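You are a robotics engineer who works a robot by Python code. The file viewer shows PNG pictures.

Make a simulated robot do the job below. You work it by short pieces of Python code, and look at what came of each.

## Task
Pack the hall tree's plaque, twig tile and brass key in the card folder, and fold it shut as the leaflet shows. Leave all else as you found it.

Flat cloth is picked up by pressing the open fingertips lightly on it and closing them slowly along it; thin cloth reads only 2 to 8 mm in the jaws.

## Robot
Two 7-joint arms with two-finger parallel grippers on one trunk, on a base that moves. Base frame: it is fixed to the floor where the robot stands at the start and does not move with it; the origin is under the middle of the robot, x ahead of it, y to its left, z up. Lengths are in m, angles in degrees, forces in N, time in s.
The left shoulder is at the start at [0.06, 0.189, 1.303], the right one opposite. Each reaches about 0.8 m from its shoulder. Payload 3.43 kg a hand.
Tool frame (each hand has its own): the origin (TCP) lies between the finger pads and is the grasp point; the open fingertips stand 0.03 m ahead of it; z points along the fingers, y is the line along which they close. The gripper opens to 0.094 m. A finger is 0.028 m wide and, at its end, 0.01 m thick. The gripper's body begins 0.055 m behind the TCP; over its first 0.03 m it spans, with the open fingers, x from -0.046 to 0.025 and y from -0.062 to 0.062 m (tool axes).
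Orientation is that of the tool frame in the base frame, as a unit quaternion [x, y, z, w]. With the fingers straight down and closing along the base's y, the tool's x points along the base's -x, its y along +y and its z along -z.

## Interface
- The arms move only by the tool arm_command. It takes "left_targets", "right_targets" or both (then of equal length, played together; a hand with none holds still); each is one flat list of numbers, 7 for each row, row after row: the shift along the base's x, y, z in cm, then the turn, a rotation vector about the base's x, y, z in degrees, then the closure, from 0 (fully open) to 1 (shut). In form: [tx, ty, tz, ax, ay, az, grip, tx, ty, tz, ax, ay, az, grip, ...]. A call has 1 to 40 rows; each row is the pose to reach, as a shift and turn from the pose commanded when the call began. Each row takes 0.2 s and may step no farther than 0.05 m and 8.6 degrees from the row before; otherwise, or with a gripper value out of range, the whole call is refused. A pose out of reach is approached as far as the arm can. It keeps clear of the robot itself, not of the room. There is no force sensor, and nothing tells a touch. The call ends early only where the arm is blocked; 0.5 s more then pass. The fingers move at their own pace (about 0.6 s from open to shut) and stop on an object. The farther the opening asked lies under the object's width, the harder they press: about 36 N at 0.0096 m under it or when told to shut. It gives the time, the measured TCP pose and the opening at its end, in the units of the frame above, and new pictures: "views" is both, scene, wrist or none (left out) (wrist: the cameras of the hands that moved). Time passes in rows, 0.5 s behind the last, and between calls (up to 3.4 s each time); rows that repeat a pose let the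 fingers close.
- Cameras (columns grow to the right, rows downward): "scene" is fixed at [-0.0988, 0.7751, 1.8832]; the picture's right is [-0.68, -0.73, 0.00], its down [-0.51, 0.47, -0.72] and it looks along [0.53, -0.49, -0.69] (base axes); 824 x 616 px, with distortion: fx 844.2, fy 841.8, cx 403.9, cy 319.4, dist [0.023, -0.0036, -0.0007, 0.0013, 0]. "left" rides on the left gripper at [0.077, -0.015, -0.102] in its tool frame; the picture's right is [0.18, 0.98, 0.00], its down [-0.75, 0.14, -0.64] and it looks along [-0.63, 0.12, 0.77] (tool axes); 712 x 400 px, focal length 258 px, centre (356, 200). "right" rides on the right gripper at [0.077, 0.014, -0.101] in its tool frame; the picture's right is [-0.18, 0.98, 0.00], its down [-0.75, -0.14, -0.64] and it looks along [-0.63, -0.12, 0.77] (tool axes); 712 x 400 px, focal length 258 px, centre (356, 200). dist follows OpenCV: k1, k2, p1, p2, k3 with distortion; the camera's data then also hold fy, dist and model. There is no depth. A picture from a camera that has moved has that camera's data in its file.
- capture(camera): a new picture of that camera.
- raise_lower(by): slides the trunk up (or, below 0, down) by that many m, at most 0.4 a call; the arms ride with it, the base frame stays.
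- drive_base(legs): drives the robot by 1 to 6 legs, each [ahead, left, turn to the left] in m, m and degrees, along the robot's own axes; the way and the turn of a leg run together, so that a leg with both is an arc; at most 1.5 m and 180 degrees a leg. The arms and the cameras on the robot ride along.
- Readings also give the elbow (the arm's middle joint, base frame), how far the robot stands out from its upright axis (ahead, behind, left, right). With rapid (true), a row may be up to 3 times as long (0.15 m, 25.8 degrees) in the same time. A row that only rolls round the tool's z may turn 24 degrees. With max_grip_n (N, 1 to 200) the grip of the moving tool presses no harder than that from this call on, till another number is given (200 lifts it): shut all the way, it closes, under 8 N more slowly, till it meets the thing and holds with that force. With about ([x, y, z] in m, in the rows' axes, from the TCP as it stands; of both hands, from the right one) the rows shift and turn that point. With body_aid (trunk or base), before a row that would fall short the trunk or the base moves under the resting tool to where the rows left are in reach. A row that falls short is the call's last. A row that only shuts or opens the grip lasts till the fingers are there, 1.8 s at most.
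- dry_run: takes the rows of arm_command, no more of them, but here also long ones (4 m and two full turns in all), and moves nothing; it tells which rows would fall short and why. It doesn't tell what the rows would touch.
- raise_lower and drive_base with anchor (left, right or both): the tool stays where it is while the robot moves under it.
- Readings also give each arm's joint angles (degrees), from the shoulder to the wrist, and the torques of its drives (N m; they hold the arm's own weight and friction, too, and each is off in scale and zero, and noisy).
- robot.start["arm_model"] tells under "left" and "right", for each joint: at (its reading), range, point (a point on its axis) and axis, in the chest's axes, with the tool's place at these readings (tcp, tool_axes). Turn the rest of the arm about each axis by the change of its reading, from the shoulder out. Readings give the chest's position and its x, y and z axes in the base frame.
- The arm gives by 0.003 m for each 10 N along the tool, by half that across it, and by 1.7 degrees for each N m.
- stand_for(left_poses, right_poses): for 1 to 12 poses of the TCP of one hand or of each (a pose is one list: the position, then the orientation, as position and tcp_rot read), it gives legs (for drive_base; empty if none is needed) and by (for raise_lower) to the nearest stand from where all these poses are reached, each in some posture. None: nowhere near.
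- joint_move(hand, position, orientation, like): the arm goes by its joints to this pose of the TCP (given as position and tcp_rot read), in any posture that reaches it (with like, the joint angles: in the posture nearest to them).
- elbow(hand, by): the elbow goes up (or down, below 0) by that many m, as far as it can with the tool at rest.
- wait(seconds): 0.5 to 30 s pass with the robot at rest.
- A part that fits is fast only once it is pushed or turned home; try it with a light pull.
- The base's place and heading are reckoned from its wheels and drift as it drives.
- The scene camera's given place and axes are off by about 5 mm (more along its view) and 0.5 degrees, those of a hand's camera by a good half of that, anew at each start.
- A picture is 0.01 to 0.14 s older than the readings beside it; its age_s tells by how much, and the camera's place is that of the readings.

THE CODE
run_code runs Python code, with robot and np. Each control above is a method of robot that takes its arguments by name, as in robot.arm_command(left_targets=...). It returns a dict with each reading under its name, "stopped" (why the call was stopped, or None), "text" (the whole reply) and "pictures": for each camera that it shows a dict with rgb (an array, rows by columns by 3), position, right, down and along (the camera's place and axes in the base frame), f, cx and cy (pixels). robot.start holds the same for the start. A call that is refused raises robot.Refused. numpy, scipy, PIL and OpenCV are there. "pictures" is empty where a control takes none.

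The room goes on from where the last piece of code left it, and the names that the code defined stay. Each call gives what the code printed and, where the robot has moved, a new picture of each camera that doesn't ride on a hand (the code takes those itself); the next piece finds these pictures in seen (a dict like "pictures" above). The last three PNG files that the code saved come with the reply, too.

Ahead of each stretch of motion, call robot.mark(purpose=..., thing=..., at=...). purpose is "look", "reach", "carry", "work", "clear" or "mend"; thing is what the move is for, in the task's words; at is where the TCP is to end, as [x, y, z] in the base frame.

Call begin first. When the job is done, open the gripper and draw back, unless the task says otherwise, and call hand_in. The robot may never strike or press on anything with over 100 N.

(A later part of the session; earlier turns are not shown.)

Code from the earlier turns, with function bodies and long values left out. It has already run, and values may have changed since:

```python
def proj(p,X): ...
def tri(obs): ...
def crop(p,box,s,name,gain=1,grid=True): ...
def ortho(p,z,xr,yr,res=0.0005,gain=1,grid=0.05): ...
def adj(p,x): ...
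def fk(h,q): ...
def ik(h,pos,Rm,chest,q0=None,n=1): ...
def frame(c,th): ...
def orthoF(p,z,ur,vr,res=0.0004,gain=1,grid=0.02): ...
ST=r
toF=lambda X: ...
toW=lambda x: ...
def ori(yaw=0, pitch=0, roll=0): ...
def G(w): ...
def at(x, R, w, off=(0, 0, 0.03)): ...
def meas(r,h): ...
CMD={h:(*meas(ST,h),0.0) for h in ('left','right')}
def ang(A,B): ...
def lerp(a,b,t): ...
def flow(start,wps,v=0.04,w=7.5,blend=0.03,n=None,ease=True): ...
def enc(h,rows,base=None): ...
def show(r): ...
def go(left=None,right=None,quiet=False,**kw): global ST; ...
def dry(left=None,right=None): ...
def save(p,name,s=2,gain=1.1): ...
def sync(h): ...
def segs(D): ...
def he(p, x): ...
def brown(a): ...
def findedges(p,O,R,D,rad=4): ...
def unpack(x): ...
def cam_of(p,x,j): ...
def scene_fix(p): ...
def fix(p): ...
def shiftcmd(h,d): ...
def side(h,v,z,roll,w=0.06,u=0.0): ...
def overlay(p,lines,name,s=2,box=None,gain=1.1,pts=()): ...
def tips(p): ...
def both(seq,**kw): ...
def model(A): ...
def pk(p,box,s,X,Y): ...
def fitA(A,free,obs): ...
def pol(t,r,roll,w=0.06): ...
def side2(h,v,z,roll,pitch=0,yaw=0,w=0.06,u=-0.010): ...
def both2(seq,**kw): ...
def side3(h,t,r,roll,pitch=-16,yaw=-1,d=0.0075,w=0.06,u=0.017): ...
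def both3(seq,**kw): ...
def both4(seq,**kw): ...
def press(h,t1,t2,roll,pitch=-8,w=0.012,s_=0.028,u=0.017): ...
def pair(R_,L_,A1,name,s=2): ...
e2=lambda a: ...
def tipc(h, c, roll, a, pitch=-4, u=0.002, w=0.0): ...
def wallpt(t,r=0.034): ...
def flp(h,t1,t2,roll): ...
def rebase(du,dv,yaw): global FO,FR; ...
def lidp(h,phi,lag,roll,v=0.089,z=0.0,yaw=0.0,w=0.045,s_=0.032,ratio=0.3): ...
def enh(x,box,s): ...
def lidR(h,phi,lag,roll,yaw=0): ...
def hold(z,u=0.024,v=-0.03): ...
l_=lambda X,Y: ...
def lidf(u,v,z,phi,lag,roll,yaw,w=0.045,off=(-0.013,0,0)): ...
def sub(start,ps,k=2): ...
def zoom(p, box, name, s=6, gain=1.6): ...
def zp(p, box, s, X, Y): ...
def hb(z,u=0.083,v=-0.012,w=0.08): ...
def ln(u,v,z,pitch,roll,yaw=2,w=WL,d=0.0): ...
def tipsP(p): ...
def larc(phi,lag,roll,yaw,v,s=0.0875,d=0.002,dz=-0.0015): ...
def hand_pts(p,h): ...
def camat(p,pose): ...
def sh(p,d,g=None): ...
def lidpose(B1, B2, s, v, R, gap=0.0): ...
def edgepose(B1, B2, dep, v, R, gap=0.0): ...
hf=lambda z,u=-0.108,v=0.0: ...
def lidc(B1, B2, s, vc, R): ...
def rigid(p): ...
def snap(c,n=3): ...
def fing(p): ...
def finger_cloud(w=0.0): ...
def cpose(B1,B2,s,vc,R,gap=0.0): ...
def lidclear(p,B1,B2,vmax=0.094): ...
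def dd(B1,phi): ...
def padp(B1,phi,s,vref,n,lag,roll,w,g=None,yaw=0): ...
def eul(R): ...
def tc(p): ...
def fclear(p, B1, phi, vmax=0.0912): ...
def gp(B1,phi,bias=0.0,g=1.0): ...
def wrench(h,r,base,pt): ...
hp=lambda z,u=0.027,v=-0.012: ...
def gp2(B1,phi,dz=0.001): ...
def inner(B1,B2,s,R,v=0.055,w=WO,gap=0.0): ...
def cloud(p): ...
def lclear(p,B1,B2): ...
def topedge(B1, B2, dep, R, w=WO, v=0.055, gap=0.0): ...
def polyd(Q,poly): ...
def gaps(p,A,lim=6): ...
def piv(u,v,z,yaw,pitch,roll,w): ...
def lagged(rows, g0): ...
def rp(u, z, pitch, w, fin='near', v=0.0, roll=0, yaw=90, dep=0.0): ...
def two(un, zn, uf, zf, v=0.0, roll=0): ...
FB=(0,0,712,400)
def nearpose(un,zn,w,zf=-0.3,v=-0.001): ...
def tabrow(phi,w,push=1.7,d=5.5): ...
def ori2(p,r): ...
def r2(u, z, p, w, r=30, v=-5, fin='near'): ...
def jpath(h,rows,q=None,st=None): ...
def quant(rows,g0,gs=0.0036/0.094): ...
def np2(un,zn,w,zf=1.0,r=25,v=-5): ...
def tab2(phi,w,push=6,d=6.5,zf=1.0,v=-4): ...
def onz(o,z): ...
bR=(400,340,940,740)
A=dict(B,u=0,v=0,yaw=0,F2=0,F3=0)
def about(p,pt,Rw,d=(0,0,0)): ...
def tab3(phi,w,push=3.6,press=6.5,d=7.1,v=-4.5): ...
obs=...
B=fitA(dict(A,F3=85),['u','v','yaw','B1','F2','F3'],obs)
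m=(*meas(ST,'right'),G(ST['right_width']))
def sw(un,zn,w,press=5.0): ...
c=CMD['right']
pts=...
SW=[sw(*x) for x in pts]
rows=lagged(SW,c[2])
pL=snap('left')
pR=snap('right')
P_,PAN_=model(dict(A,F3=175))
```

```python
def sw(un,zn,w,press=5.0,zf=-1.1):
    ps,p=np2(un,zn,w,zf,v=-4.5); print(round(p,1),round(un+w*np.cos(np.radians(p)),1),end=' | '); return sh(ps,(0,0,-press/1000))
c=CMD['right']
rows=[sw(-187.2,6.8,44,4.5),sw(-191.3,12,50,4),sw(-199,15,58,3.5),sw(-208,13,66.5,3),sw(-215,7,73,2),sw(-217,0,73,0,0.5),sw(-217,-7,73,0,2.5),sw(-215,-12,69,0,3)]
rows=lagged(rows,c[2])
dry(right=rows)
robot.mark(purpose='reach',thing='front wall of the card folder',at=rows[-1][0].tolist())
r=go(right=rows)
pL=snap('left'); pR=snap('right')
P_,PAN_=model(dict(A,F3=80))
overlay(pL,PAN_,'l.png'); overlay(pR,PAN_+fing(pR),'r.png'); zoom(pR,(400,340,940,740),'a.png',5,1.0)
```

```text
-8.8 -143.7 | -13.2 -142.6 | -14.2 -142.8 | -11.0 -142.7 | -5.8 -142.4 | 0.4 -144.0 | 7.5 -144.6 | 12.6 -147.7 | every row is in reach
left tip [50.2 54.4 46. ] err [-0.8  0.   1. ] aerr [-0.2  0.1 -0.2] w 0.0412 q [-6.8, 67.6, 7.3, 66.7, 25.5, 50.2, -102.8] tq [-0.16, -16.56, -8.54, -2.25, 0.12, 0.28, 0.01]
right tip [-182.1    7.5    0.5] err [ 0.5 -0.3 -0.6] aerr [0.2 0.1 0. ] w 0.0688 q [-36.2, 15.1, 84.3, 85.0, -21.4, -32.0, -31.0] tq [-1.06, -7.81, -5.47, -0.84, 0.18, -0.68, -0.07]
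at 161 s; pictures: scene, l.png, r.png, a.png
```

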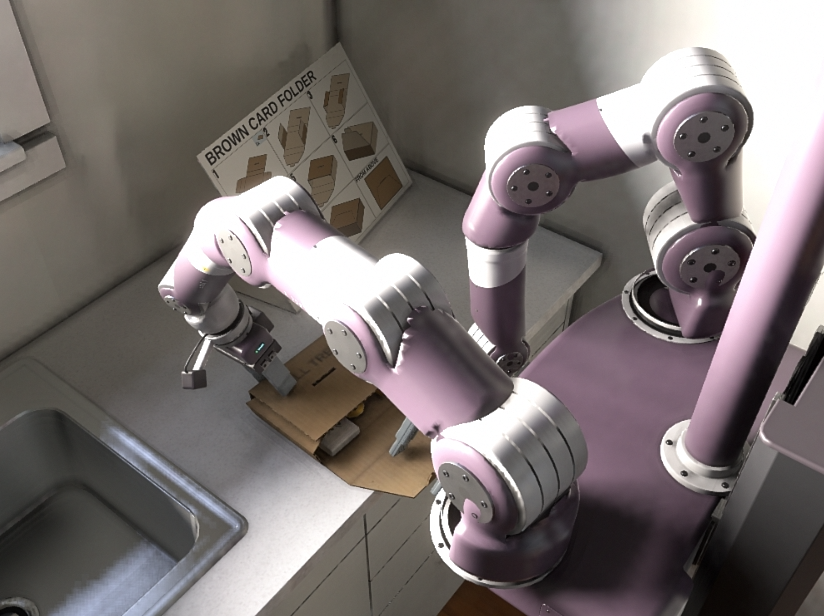

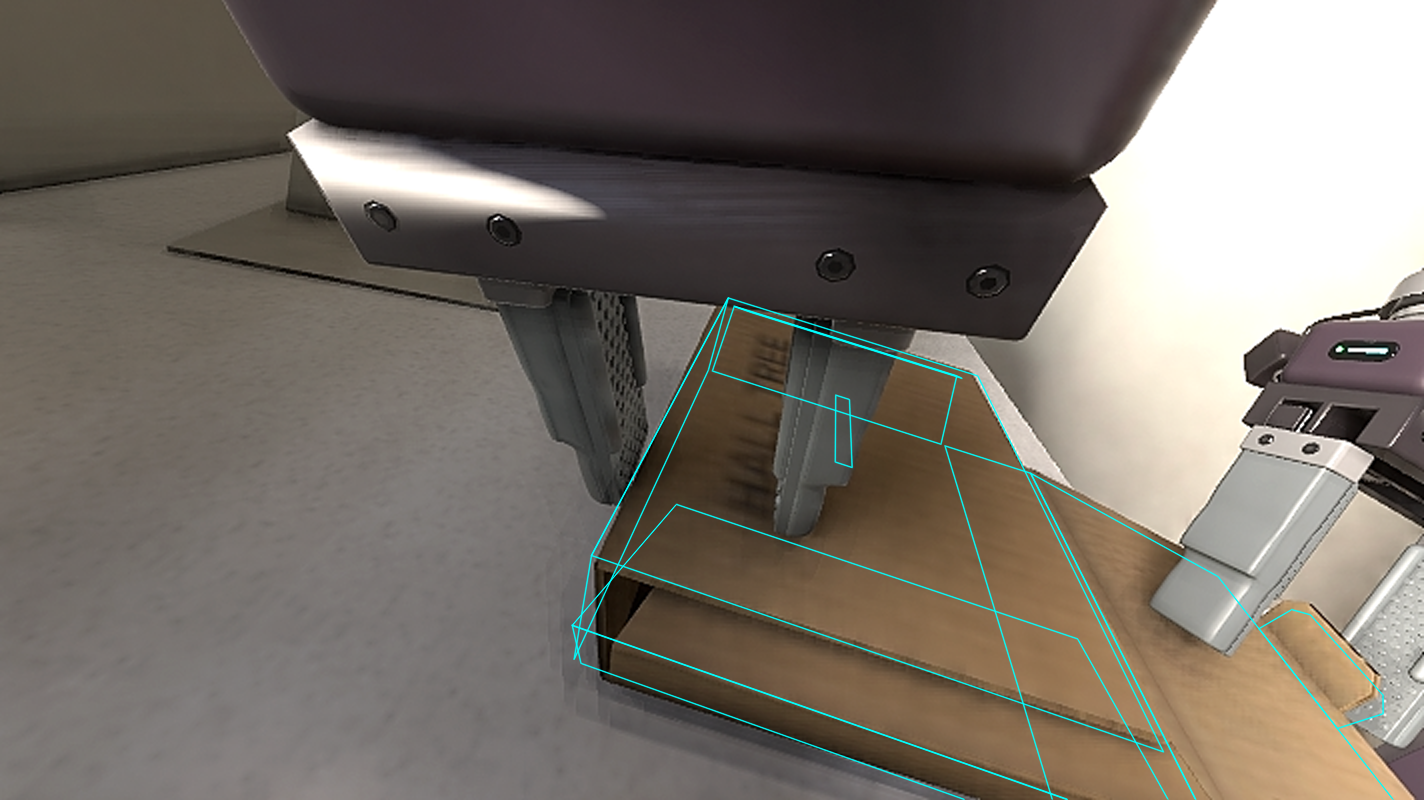

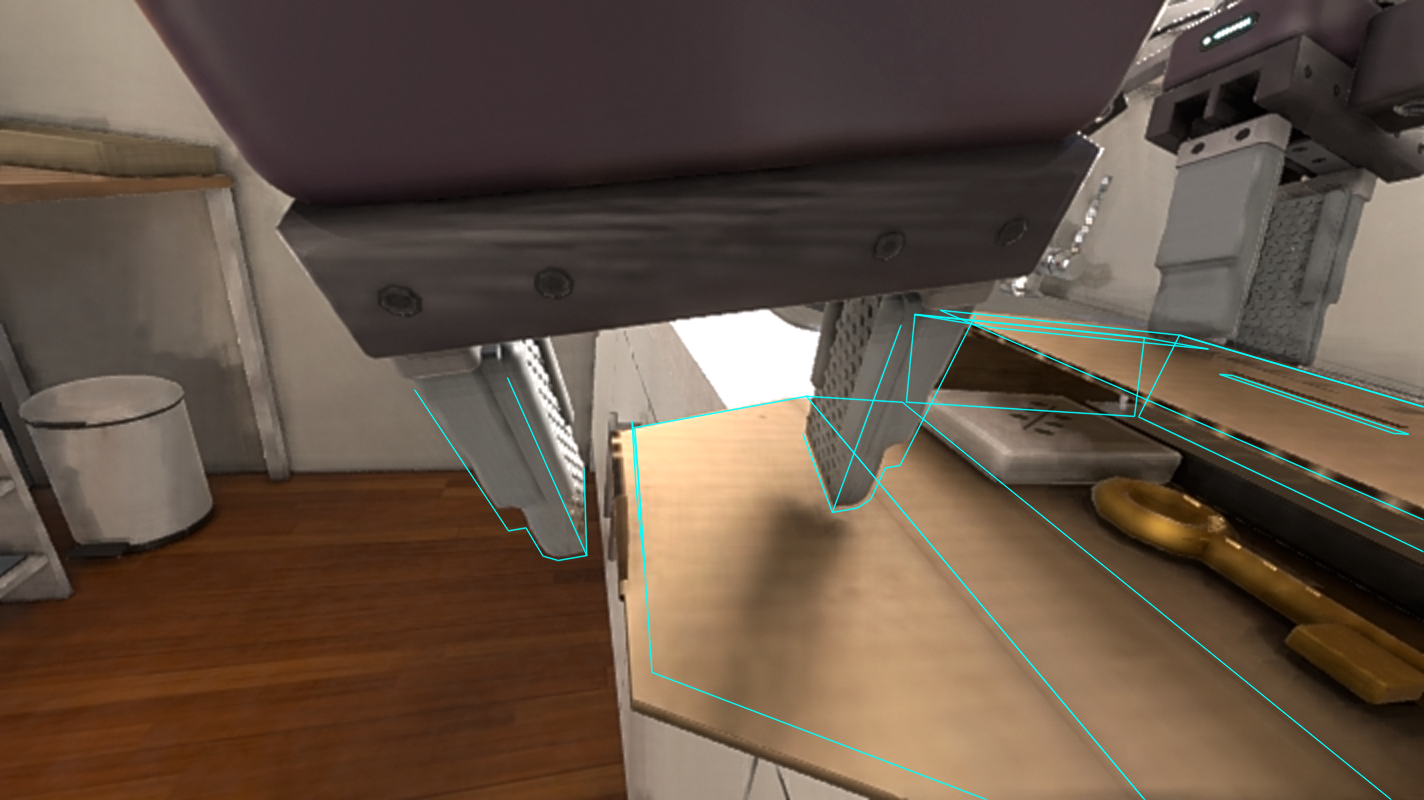

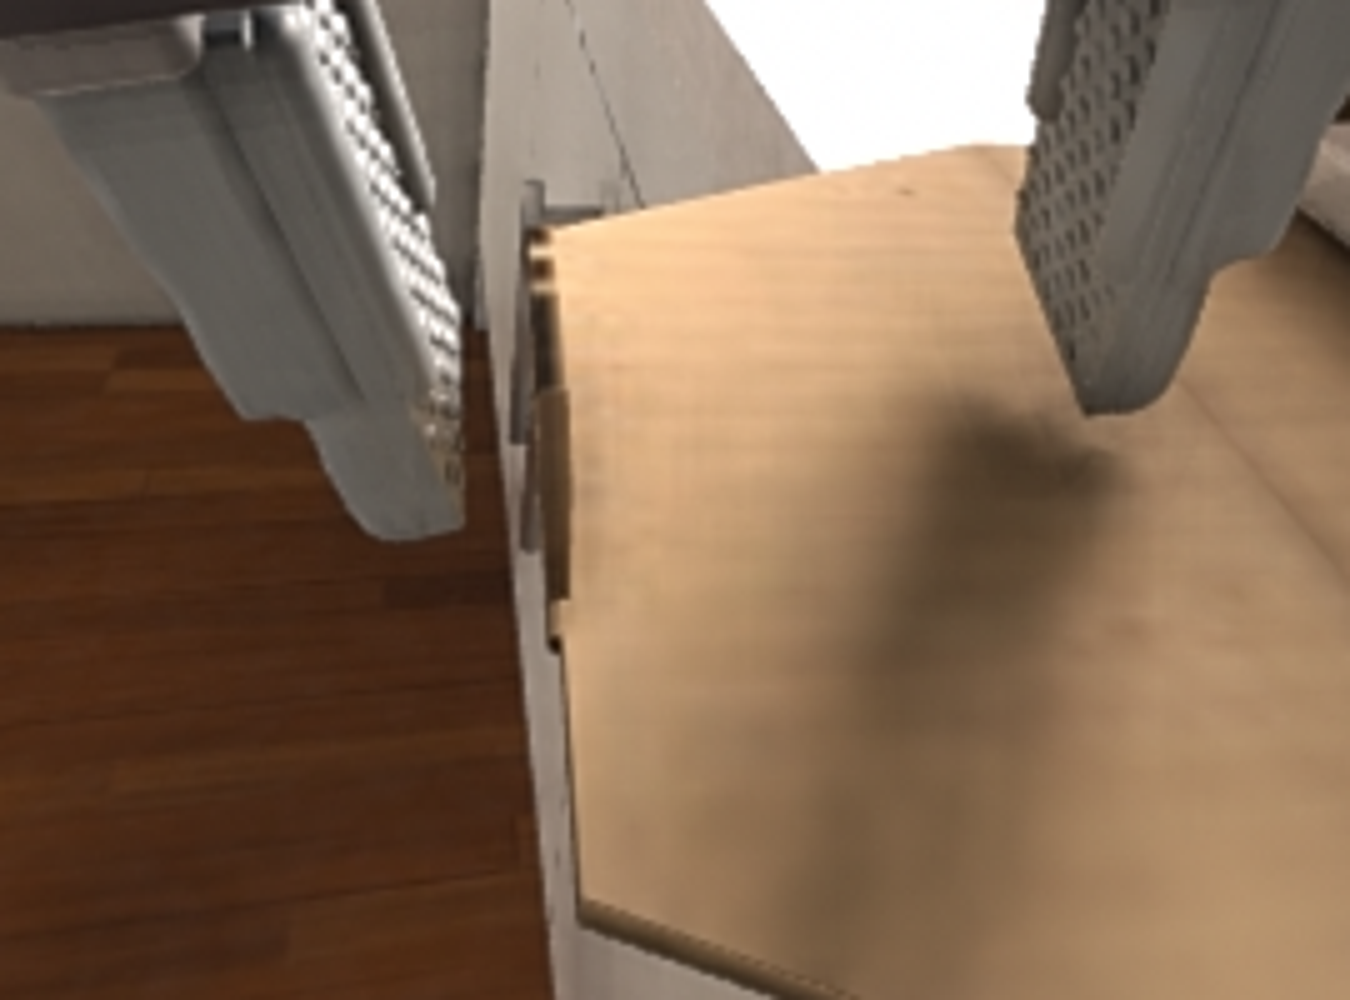

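```python
pS=snap('scene'); bS=(460,640,940,1040)
obs=[('F2r',zp(pR,bR,5,580,912)),('T2r',zp(pR,bR,5,552,392)),('T0r',zp(pR,bR,5,558,602)),('F1l',zp(pR,bR,5,975,145)),
('B0l',pk(pL,FB,2,603,678)),('B1l',pk(pL,FB,2,597,563)),('L1b',pk(pL,FB,2,610,650)),('T2l',pk(pL,FB,2,1375,679)),('T2r',pk(pL,FB,2,1309,603)),('B2l',pk(pL,FB,2,1170,745)),('B2r',pk(pL,FB,2,971,374))]
B=fitA(dict(A,F3=85),['u','v','yaw','B1','B2','L1','F2','F3'],obs)
P_,PAN_=model(B); print({k:(P_[k]*1000).round(1) for k in['T2l','T2r','T0l','T0r']})
overlay(pL,PAN_,'l.png'); overlay(pR,PAN_+fing(pR),'r.png'); overlay(pS,PAN_,'s.png',5,(230,320,470,520))
```

```text
{'u': -6.1, 'v': -0.3, 'yaw': 1.9, 'B1': 82.1, 'B2': 97.8, 'L1': 70.1, 'F2': 0.6, 'F3': 86.3} res [ 1.2  0.2 -0.9 -1.2  0.4 -0.6 -0.4 -0.3  1.1  0.9 -0.4 -2.   0.8  0.3
 -2.8  0.2  0.9  0.9  0.5  0.1  0.4  1.2]
{'T2l': array([-208.7,   10. ,   18.8]), 'T2r': array([-207.5,  -24. ,   18.8]), 'T0l': array([-2.078e+02,  1.430e+01, -2.000e-01]), 'T0r': array([-2.064e+02, -2.830e+01, -2.000e-01])}
at 161 s; pictures: l.png, r.png, s.png
```

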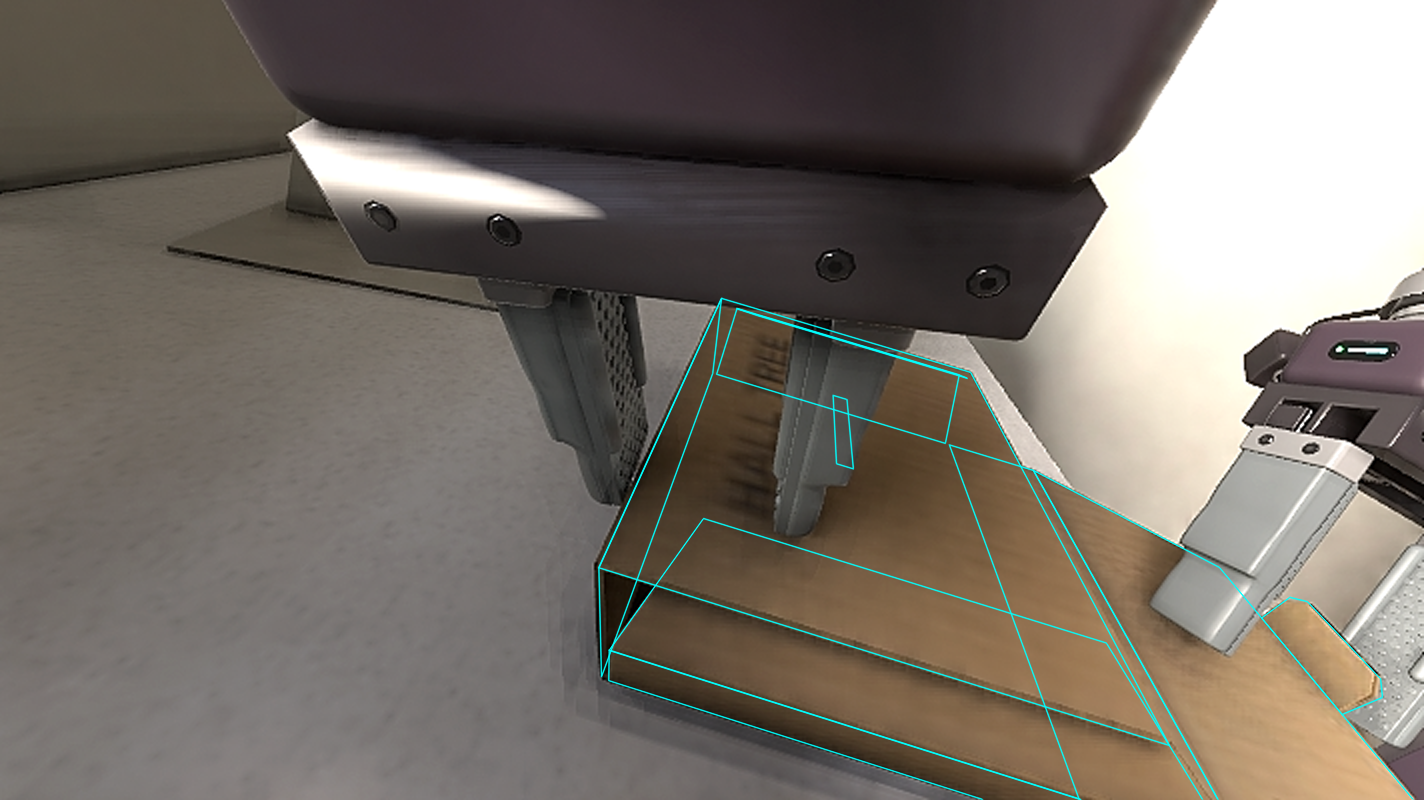

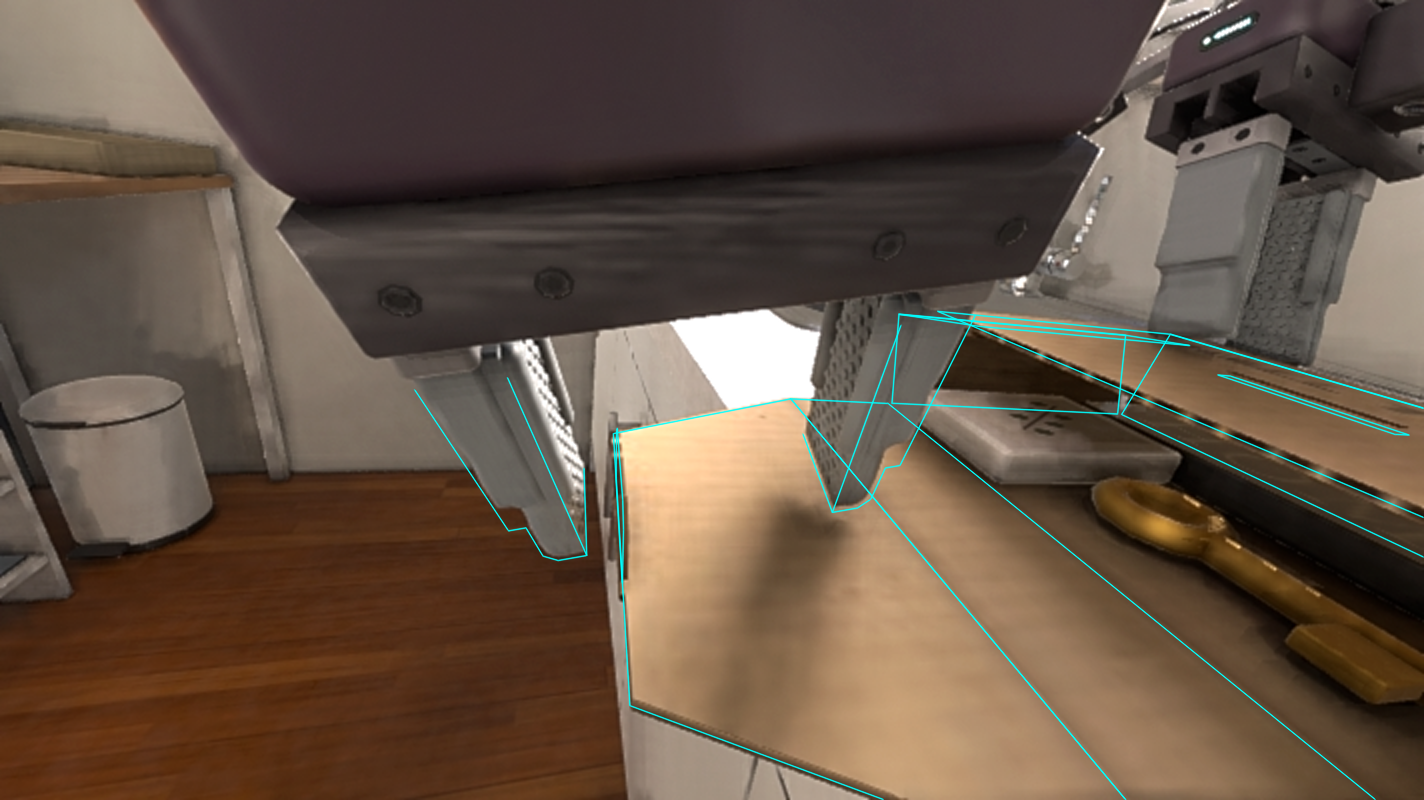

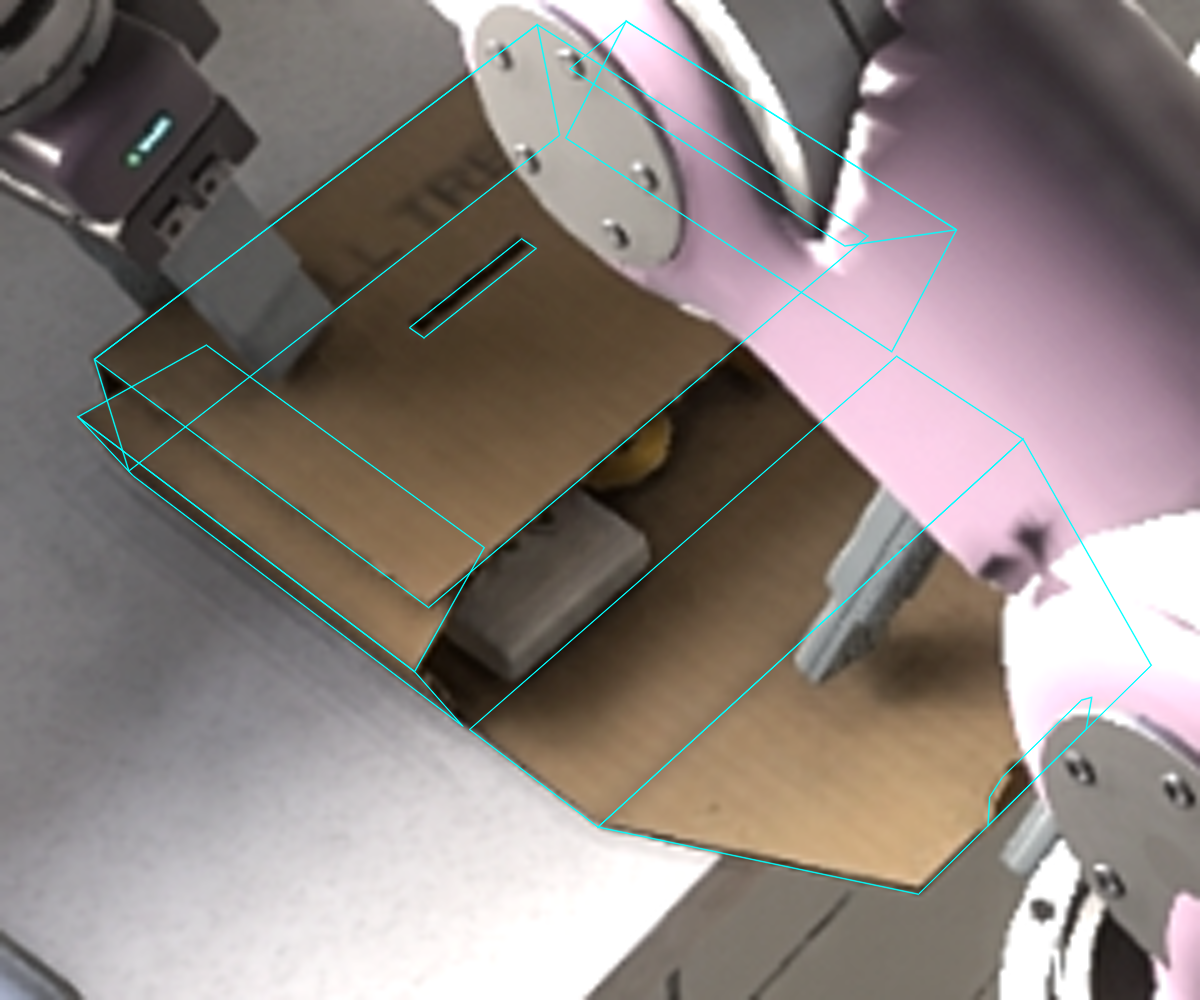

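```python
rebase(B['u'],B['v'],B['yaw']); A=dict(B,u=0,v=0,yaw=0,F2=0)
c=CMD['right']; print(tipsP(c).round(1)[4:])
D=11.5
def fa(th,dl,p,w=69,r=25,v=-3,F2=0):
    t=np.radians(th); e=np.array([-np.cos(t),np.sin(t)]); n=np.array([-np.sin(t),-np.cos(t)]); F=np.array([-70.9+dl,-1])
    if th<90-p: X=F+131*e+n+D*np.array([np.sin(np.radians(p)),-np.cos(np.radians(p))])
    else: X=F+(131-D)*e+n
    return r2(X[0],X[1],p,w,r,v)
rows=[fa(0,-6,13,v=-1),fa(0,-1,14,v=-2),fa(0.3,1.5,15),fa(2.5,3,16),fa(6,4.5,17),fa(11,5.7,18),fa(17,6.5,18),fa(24,6.5,18),fa(31,6.5,18),fa(37,6.5,18),fa(40,6.5,18)]
nxt=[fa(t,6.5,p) for t,p in((50,17),(60,16),(70,15),(80,14),(90,13))]
for p,t in zip(rows,(0,0,0,2.5,6,11,17,24,31,37,40)): print(tc(p),gaps(p,dict(A,F1=t,u=4),5))
dry(right=rows+nxt); jpath('right',rows[::3]+nxt)
```

```text
[[-1.416e+02  0.000e+00  2.800e+00]
 [-1.343e+02 -2.000e-01  4.400e+00]
 [-2.089e+02  2.300e+00 -1.220e+01]
 [-2.162e+02  2.500e+00 -1.380e+01]]
[-1.73e+02  1.12e+01  1.00e-01] {'F2-': 2.3, 'zmin': -14.8}
[-168.    10.2    0.7] {'F2+': 4.9, 'F2-': 3.5, 'T+': 4.9, 'zmin': -14.9}
[-165.6    9.2    2. ] {'F2+': 2.3, 'T+': 2.3, 'zmin': -14.2}
[-164.1    9.2    7.7] {'F2+': 1.0, 'T+': 1.0, 'zmin': -9.3}
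[-162.1    9.2   16.2] {'F2+': -0.3, 'T+': -0.3, 'zmin': -1.3}
[-159.4    9.2   28.2] {'F2+': -1.0, 'T+': -1.0, 'zmin': 9.9}
[-155.4    9.2   41.5] {'F2+': -1.0, 'T+': -1.0, 'zmin': 23.2}
[-149.9    9.2   56.5] {'F2+': -1.0, 'T+': -1.0, 'zmin': 38.3}
[-142.6    9.2   70.8] {'F2+': -1.0, 'T+': -1.0, 'zmin': 52.5}
[-135.     9.2   82.2] {'F2+': -1.0, 'T+': -1.0, 'zmin': 63.9}
[-130.8    9.2   87.6] {'F2+': -0.9, 'T+': -0.9, 'zmin': 69.3}
every row is in reach
[-1.73e+02  1.12e+01  1.00e-01] 0.0 [-35.  16.  84.  84. -24. -32. -32.]
[-164.1    9.2    7.7] 0.0 [-35.  14.  85.  85. -20. -33. -37.]
[-155.4    9.2   41.5] 0.0 [-34.   6.  83.  91. -19. -31. -38.]
[-135.     9.2   82.2] 0.0 [-31.   1.  76.  98. -27. -25. -33.]
[-114.7    9.2  103.3] 0.0 [-28.   3.  67. 101. -36. -22. -26.]
[-96.    9.2 115.9] 0.0 [-26.   7.  59. 103. -45. -21. -18.]
[-75.3   9.2 125.1] 0.0 [-23.  13.  49. 105. -55. -20. -10.]
[-54.    9.2 130.4] 0.0 [-21.  19.  40. 106. -65. -19.  -2.]
[-33.1   9.2 131.8] 0.0 [-20.  26.  31. 106. -75. -19.   7.]
at 161 s; pictures: scene
```

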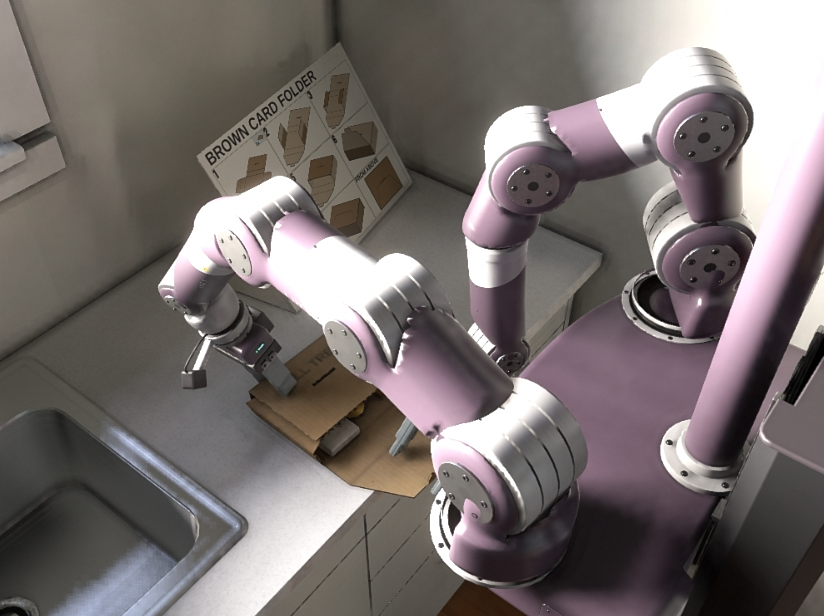

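```python
rows=[fa(0,-6,13,v=-1),fa(0,-1,14,v=-2),fa(0.3,1.5,15),fa(2.5,3,16),fa(6,4.5,17),fa(11,5.7,18),fa(17,6.5,18),fa(22,6.5,18),fa(25,6.5,18)]
robot.mark(purpose='work',thing='front wall of the card folder',at=fa(90,6.5,13)[0].tolist())
r=go(right=rows)
pL=snap('left'); pR=snap('right'); pS=snap('scene')
P_,PAN_=model(dict(A,u=5.5,B1=89,B2=91,F1=25))
overlay(pL,PAN_,'l.png'); overlay(pR,PAN_+fing(pR),'r.png'); overlay(pS,PAN_,'s.png',5,(230,320,470,520))
```

```text
left tip [59.5 52.8 46.4] err [ 0.5 -0.   1.4] aerr [-0.3 -0.1 -0.2] w 0.0417 q [-6.8, 67.5, 7.3, 66.8, 25.5, 50.1, -102.8] tq [-0.77, -15.15, -7.69, -1.67, 0.25, 0.71, 0.06]
right tip [-150.2    7.6   58.5] err [-1.  -1.9 -0.2] aerr [0.3 0.4 0.2] w 0.0692 q [-32.6, 2.7, 80.6, 95.3, -22.8, -29.3, -35.8] tq [-0.21, -8.47, -7.7, -2.27, 0.38, -1.05, -0.04]
at 164 s; pictures: scene, l.png, r.png, s.png
```

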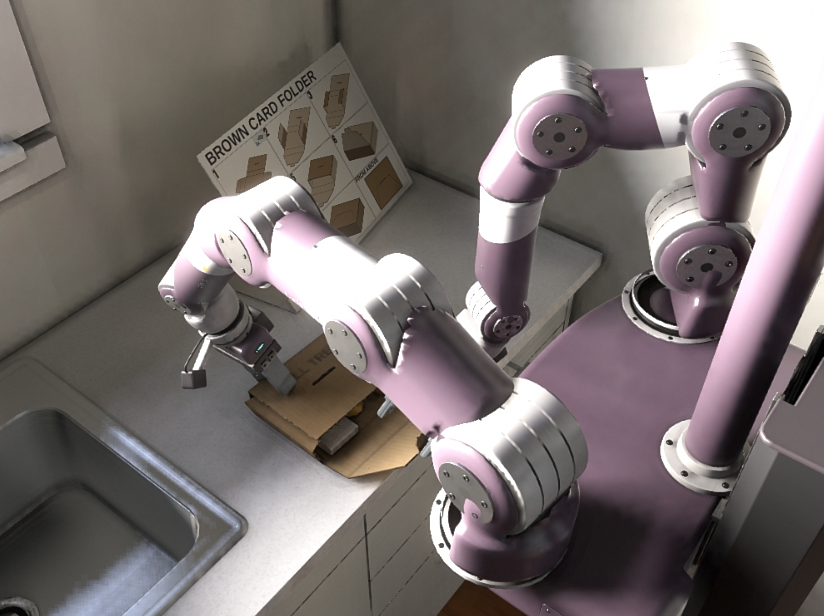

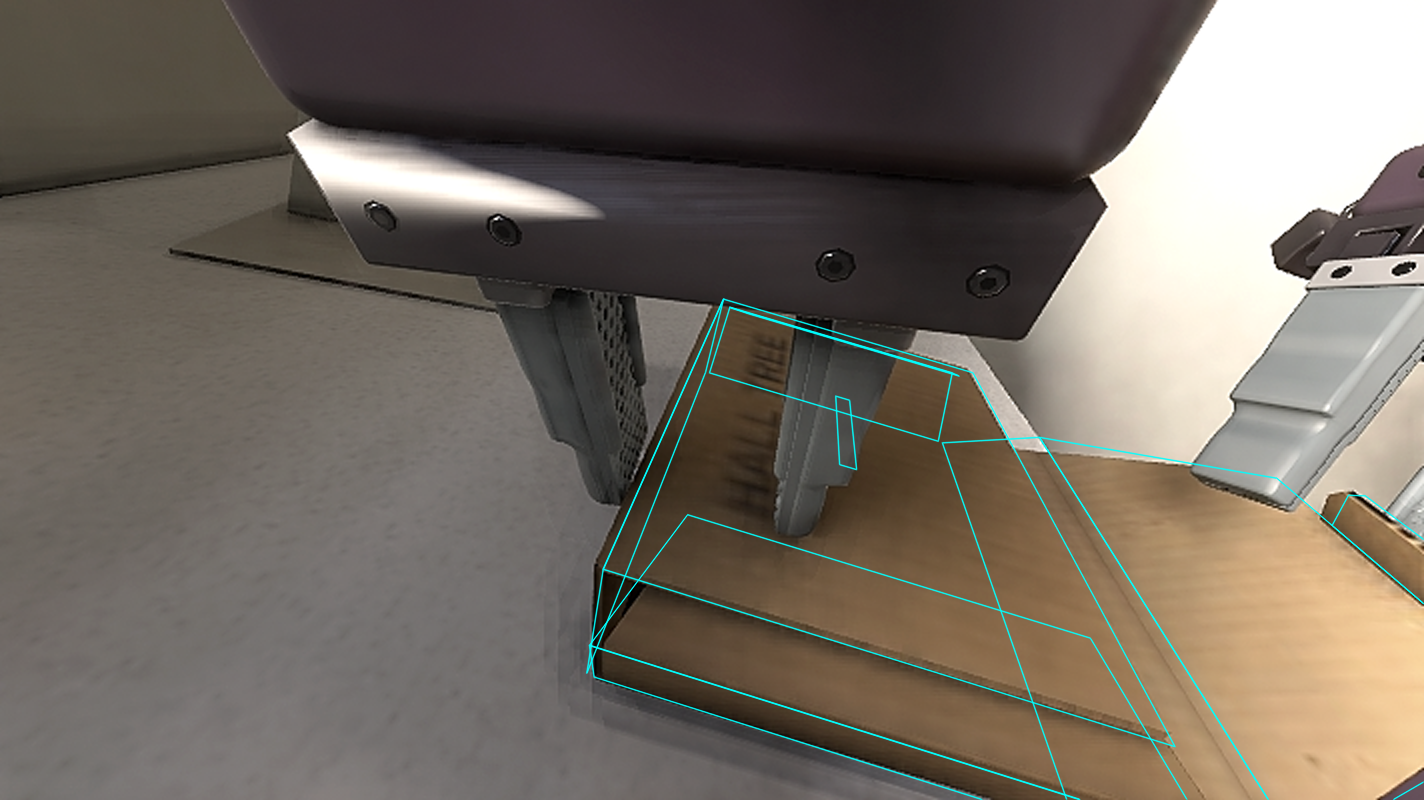

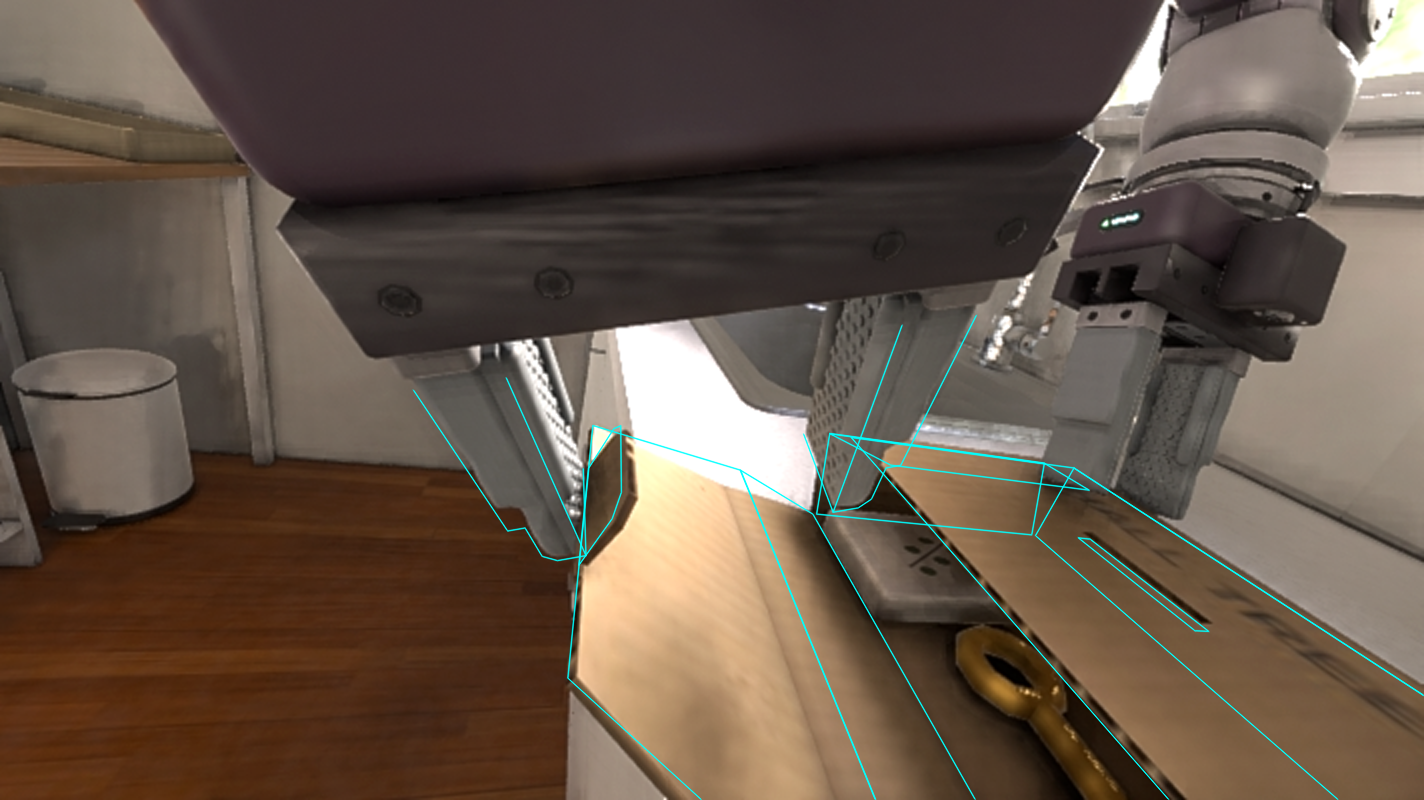

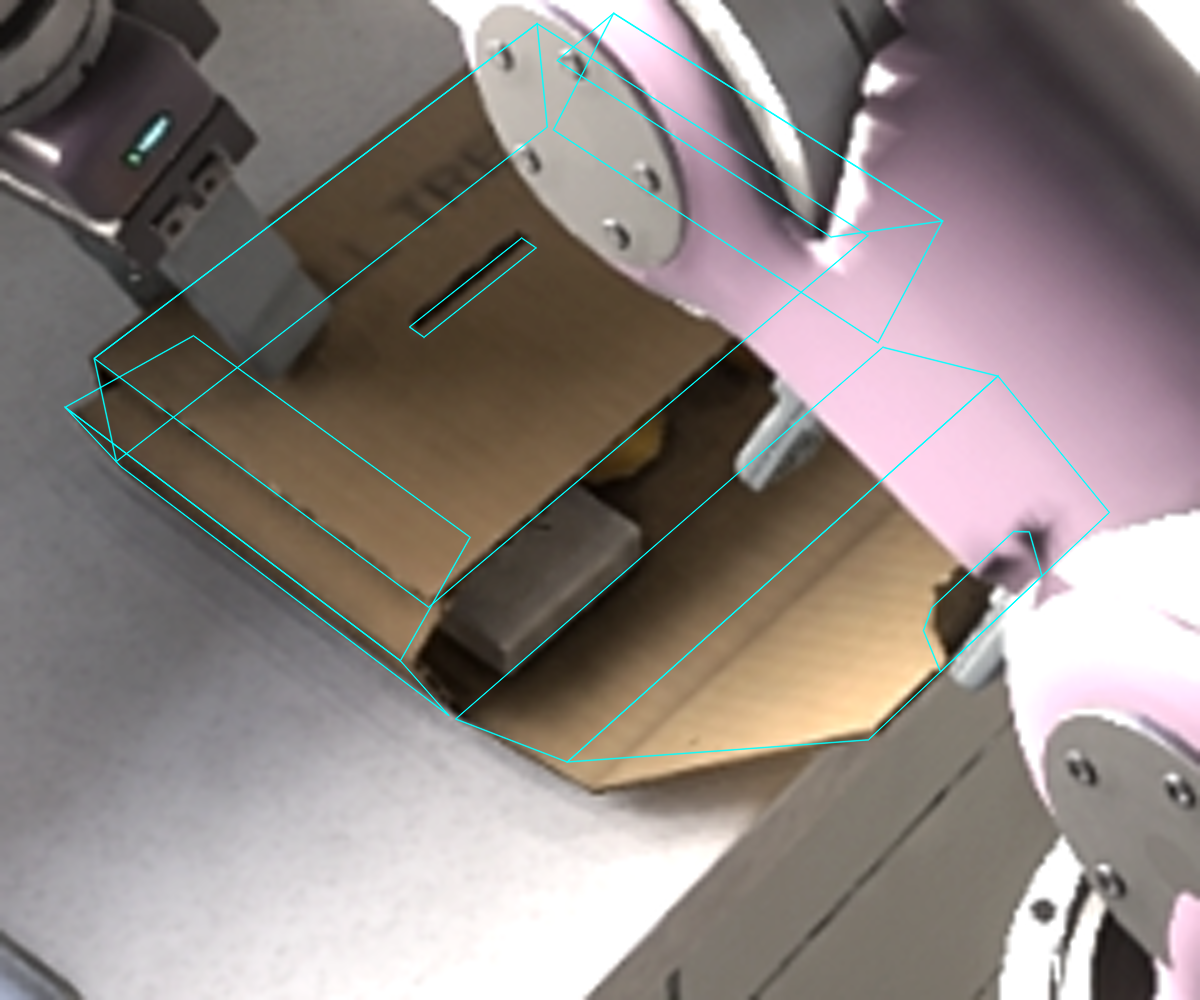

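```python
SB=(230,320,470,520)
obs=[('F1l',pk(pS,SB,5,597,792)),('F2l',pk(pS,SB,5,871,733)),('L1b',pk(pS,SB,5,70,410)),('B1l',pk(pS,SB,5,93,354)),('L1f',pk(pS,SB,5,409,662)),
('F2r',pk(pR,FB,2,573,680)),('F2l',pk(pR,FB,2,595,427)),('T2r',pk(pR,FB,2,633,495)),('T0r',pk(pR,FB,2,583,562)),('F1l',pk(pR,FB,2,727,486)),
('B0l',pk(pL,FB,2,594,677)),('B1l',pk(pL,FB,2,598,566)),('L1b',pk(pL,FB,2,603,648)),('T2r',pk(pL,FB,2,1352,491)),('B2l',pk(pL,FB,2,1168,742)),('B2r',pk(pL,FB,2,968,374))]
B=fitA(dict(A,F1=12,F2=20,u=3),['u','v','yaw','B1','B2','L1','F1','F2','F3'],obs)
B2=fitA(B,['u','v','yaw','B1','B2','L1','F1','F2','F3','ry','z'],obs)
P_,PAN_=model(B); print({k:(P_[k]*1000).round(1) for k in['T2l','T2r','T0l','T0r','F1l']})
m=(*meas(ST,'right'),G(ST['right_width'])); print(tipsP(m).round(1)[4:])
print(wrench('right',ST,np.array([-1.1,-6.0,-5.3,-0.9,0.17,-0.68,-0.06]),toW((P_['T0l']+P_['T0r'])/2)))
```

```text
{'u': 3.4, 'v': -0.4, 'yaw': 0.3, 'B1': 84.6, 'B2': 95.5, 'L1': 70.4, 'F1': 13.3, 'F2': 20.5, 'F3': 85.0} res [-2.  -0.1 -0.2 -0.1  0.3  0.2 -0.3  0.5  0.1  0.2 -0.   0.1  0.6  1.6
 -0.7 -0.4  0.3 -1.3  1.5 -0.1 -0.6  0.8 -0.4 -1.   0.9  0.3 -1.   0.3
  0.5 -0.3  0.   1.3]
{'u': 3.5, 'v': -0.2, 'yaw': 0.3, 'B1': 84.2, 'B2': 95.7, 'L1': 70.3, 'F1': 14.4, 'F2': 19.6, 'F3': 85.1, 'ry': -0.4, 'z': -1.0} res [-2.2 -0.2 -0.2 -0.   0.2  0.1 -0.4  0.4  0.1  0.6 -0.2  0.1  0.6  1.5
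 -0.7 -0.5  0.2 -1.4  1.3  0.  -0.5  1.  -0.3 -0.7  0.4  0.3 -1.   0.2
  0.3 -0.5  0.1  1.3]
{'T2l': array([-173.7,   15.7,   71.9]), 'T2r': array([-173.5,  -18.3,   71.9]), 'T0l': array([-182.9,   19.9,   55.2]), 'T0r': array([-182.6,  -22.7,   55.2]), 'F1l': array([-116.2,   90.2,   10.4])}
[[-115.4   -5.    63.2]
 [-108.2   -5.    65.5]
 [-181.3   -5.1   42.3]
 [-188.5   -5.2   40. ]]
(array([ 3.4408252 , -1.46691514,  7.37360191, -0.23732136,  0.46361717,
        0.14593273]), array([ 0.  ,  0.18, -0.14,  0.05,  0.01, -0.01, -0.  ]))
at 164 s; pictures: none, as the robot has not moved
```

```python
rebase(B['u'],B['v'],B['yaw']); A=dict(B,u=0,v=0,yaw=0)
def fb(F1,F2,p,d=13.2,w=69,r=25,v=-3.2,du=0.8,dz=0,L=None,show_=False):
    a=np.radians(F1); t=np.radians(F1+F2); e=np.array([-np.cos(t),np.sin(t)]); n=np.array([-np.sin(t),-np.cos(t)])
    F=np.array([-70.9+du,-1+dz])+49.6*np.array([-np.cos(a),np.sin(a)])
    if F1+F2<90-p and L is None: X=F+81.4*e+n+d*np.array([np.sin(np.radians(p)),-np.cos(np.radians(p))])
    else: X=F+(L or 81.4-d)*e+n
    if show_: print(X.round(1))
    return r2(X[0],X[1],p,w,r,v)
c=CMD['right']; print(tipsP(c).round(1)[6]); fb(13.3,20.5,18,show_=True)
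path=[(16,21.5),(22,23),(29,24.5),(36,26),(43,27),(50,28),(55,29),(58,29.5)]
rows=[fb(a,b,18) for a,b in path]
nxt=[fb(a,b,p) for a,b,p in[(66,31,17),(74,33,16),(82,36,15),(87,44,14),(88,54,13),(88,64,12),(88,74,11),(89,84,10),(90,90,10)]]
dry(right=rows+nxt); jpath('right',rows[::3]+nxt)
from scipy.spatial import cKDTree
TL=cKDTree(cloud(CMD['left'])[1]); print([round(TL.query(cloud(p)[1])[0].min()*1000) for p in nxt])
```

```text
[-183.3   -2.1   42.3]
[-182.5   42.3]
every row is in reach
[-147.8    9.    65. ] 0.0 [-32.   2.  79.  95. -24. -28. -35.]
[-114.2    9.   103.1] 0.0 [-28.   3.  68. 100. -36. -23. -27.]
[-75.6   9.  123.4] 0.0 [-24.   9.  56. 102. -48. -20. -18.]
[-51.6   9.  127.7] 0.0 [-21.  16.  47. 102. -58. -19. -10.]
[-33.2   9.  127.2] 0.0 [-20.  22.  39. 103. -66. -19.  -3.]
[-14.    9.  123.2] 0.0 [-18.  28.  32. 102. -74. -19.   5.]
[  3.4   9.  114.5] 0.0 [-17.  35.  26. 100. -81. -19.  11.]
[ 13.6   9.  104.7] 0.0 [-17.  39.  23.  99. -86. -19.  16.]
[20.5  9.  94.2] 0.0 [-16.  43.  20.  97. -90. -20.  19.]
[25.5  9.  82.8] 0.0 [-16.  46.  18.  96. -93. -20.  22.]
[29.6  9.  69.5] 0.0 [-15.  50.  17.  94. -96. -21.  25.]
[31.1  9.  61.2] 0.0 [-15.  51.  17.  93. -95. -21.  24.]
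[42, 35, 22, 19, 23, 27, 32, 32, 28]
at 164 s; pictures: scene
```

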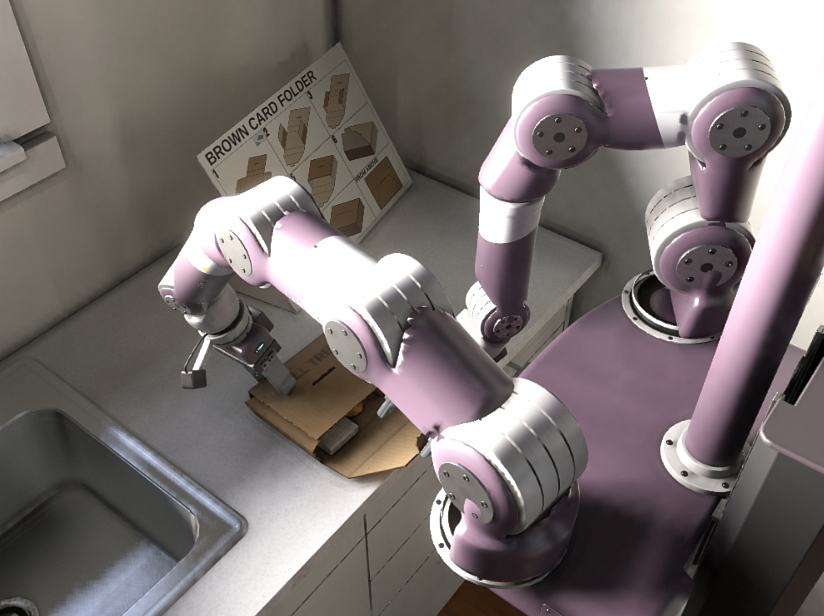

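```python
robot.mark(purpose='work',thing='front wall of the card folder',at=rows[-1][0].tolist())
r=go(right=rows)
pL=snap('left'); pR=snap('right'); pS=snap('scene')
P_,PAN_=model(dict(A,F1=58,F2=29.5))
overlay(pL,PAN_,'l.png'); overlay(pR,PAN_+fing(pR),'r.png'); overlay(pS,PAN_,'s.png',5,SB)
```

```text
left tip [55.8 52.9 46.2] err [ 0.1 -0.1  1.2] aerr [-0.2  0.1 -0.2] w 0.0417 q [-6.9, 67.4, 7.3, 66.9, 25.5, 50.1, -102.8] tq [-0.46, -15.45, -8.09, -2.2, 0.13, 0.33, 0.06]
right tip [-68.    8.6 124.3] err [ 1.5 -0.5 -0.9] aerr [ 0.2  0.4 -0.1] w 0.069 q [-22.6, 9.6, 54.7, 101.8, -51.3, -20.1, -15.4] tq [-1.38, -9.63, -6.99, -2.59, 0.34, -0.56, -0.13]
at 166 s; pictures: scene, l.png, r.png, s.png
```

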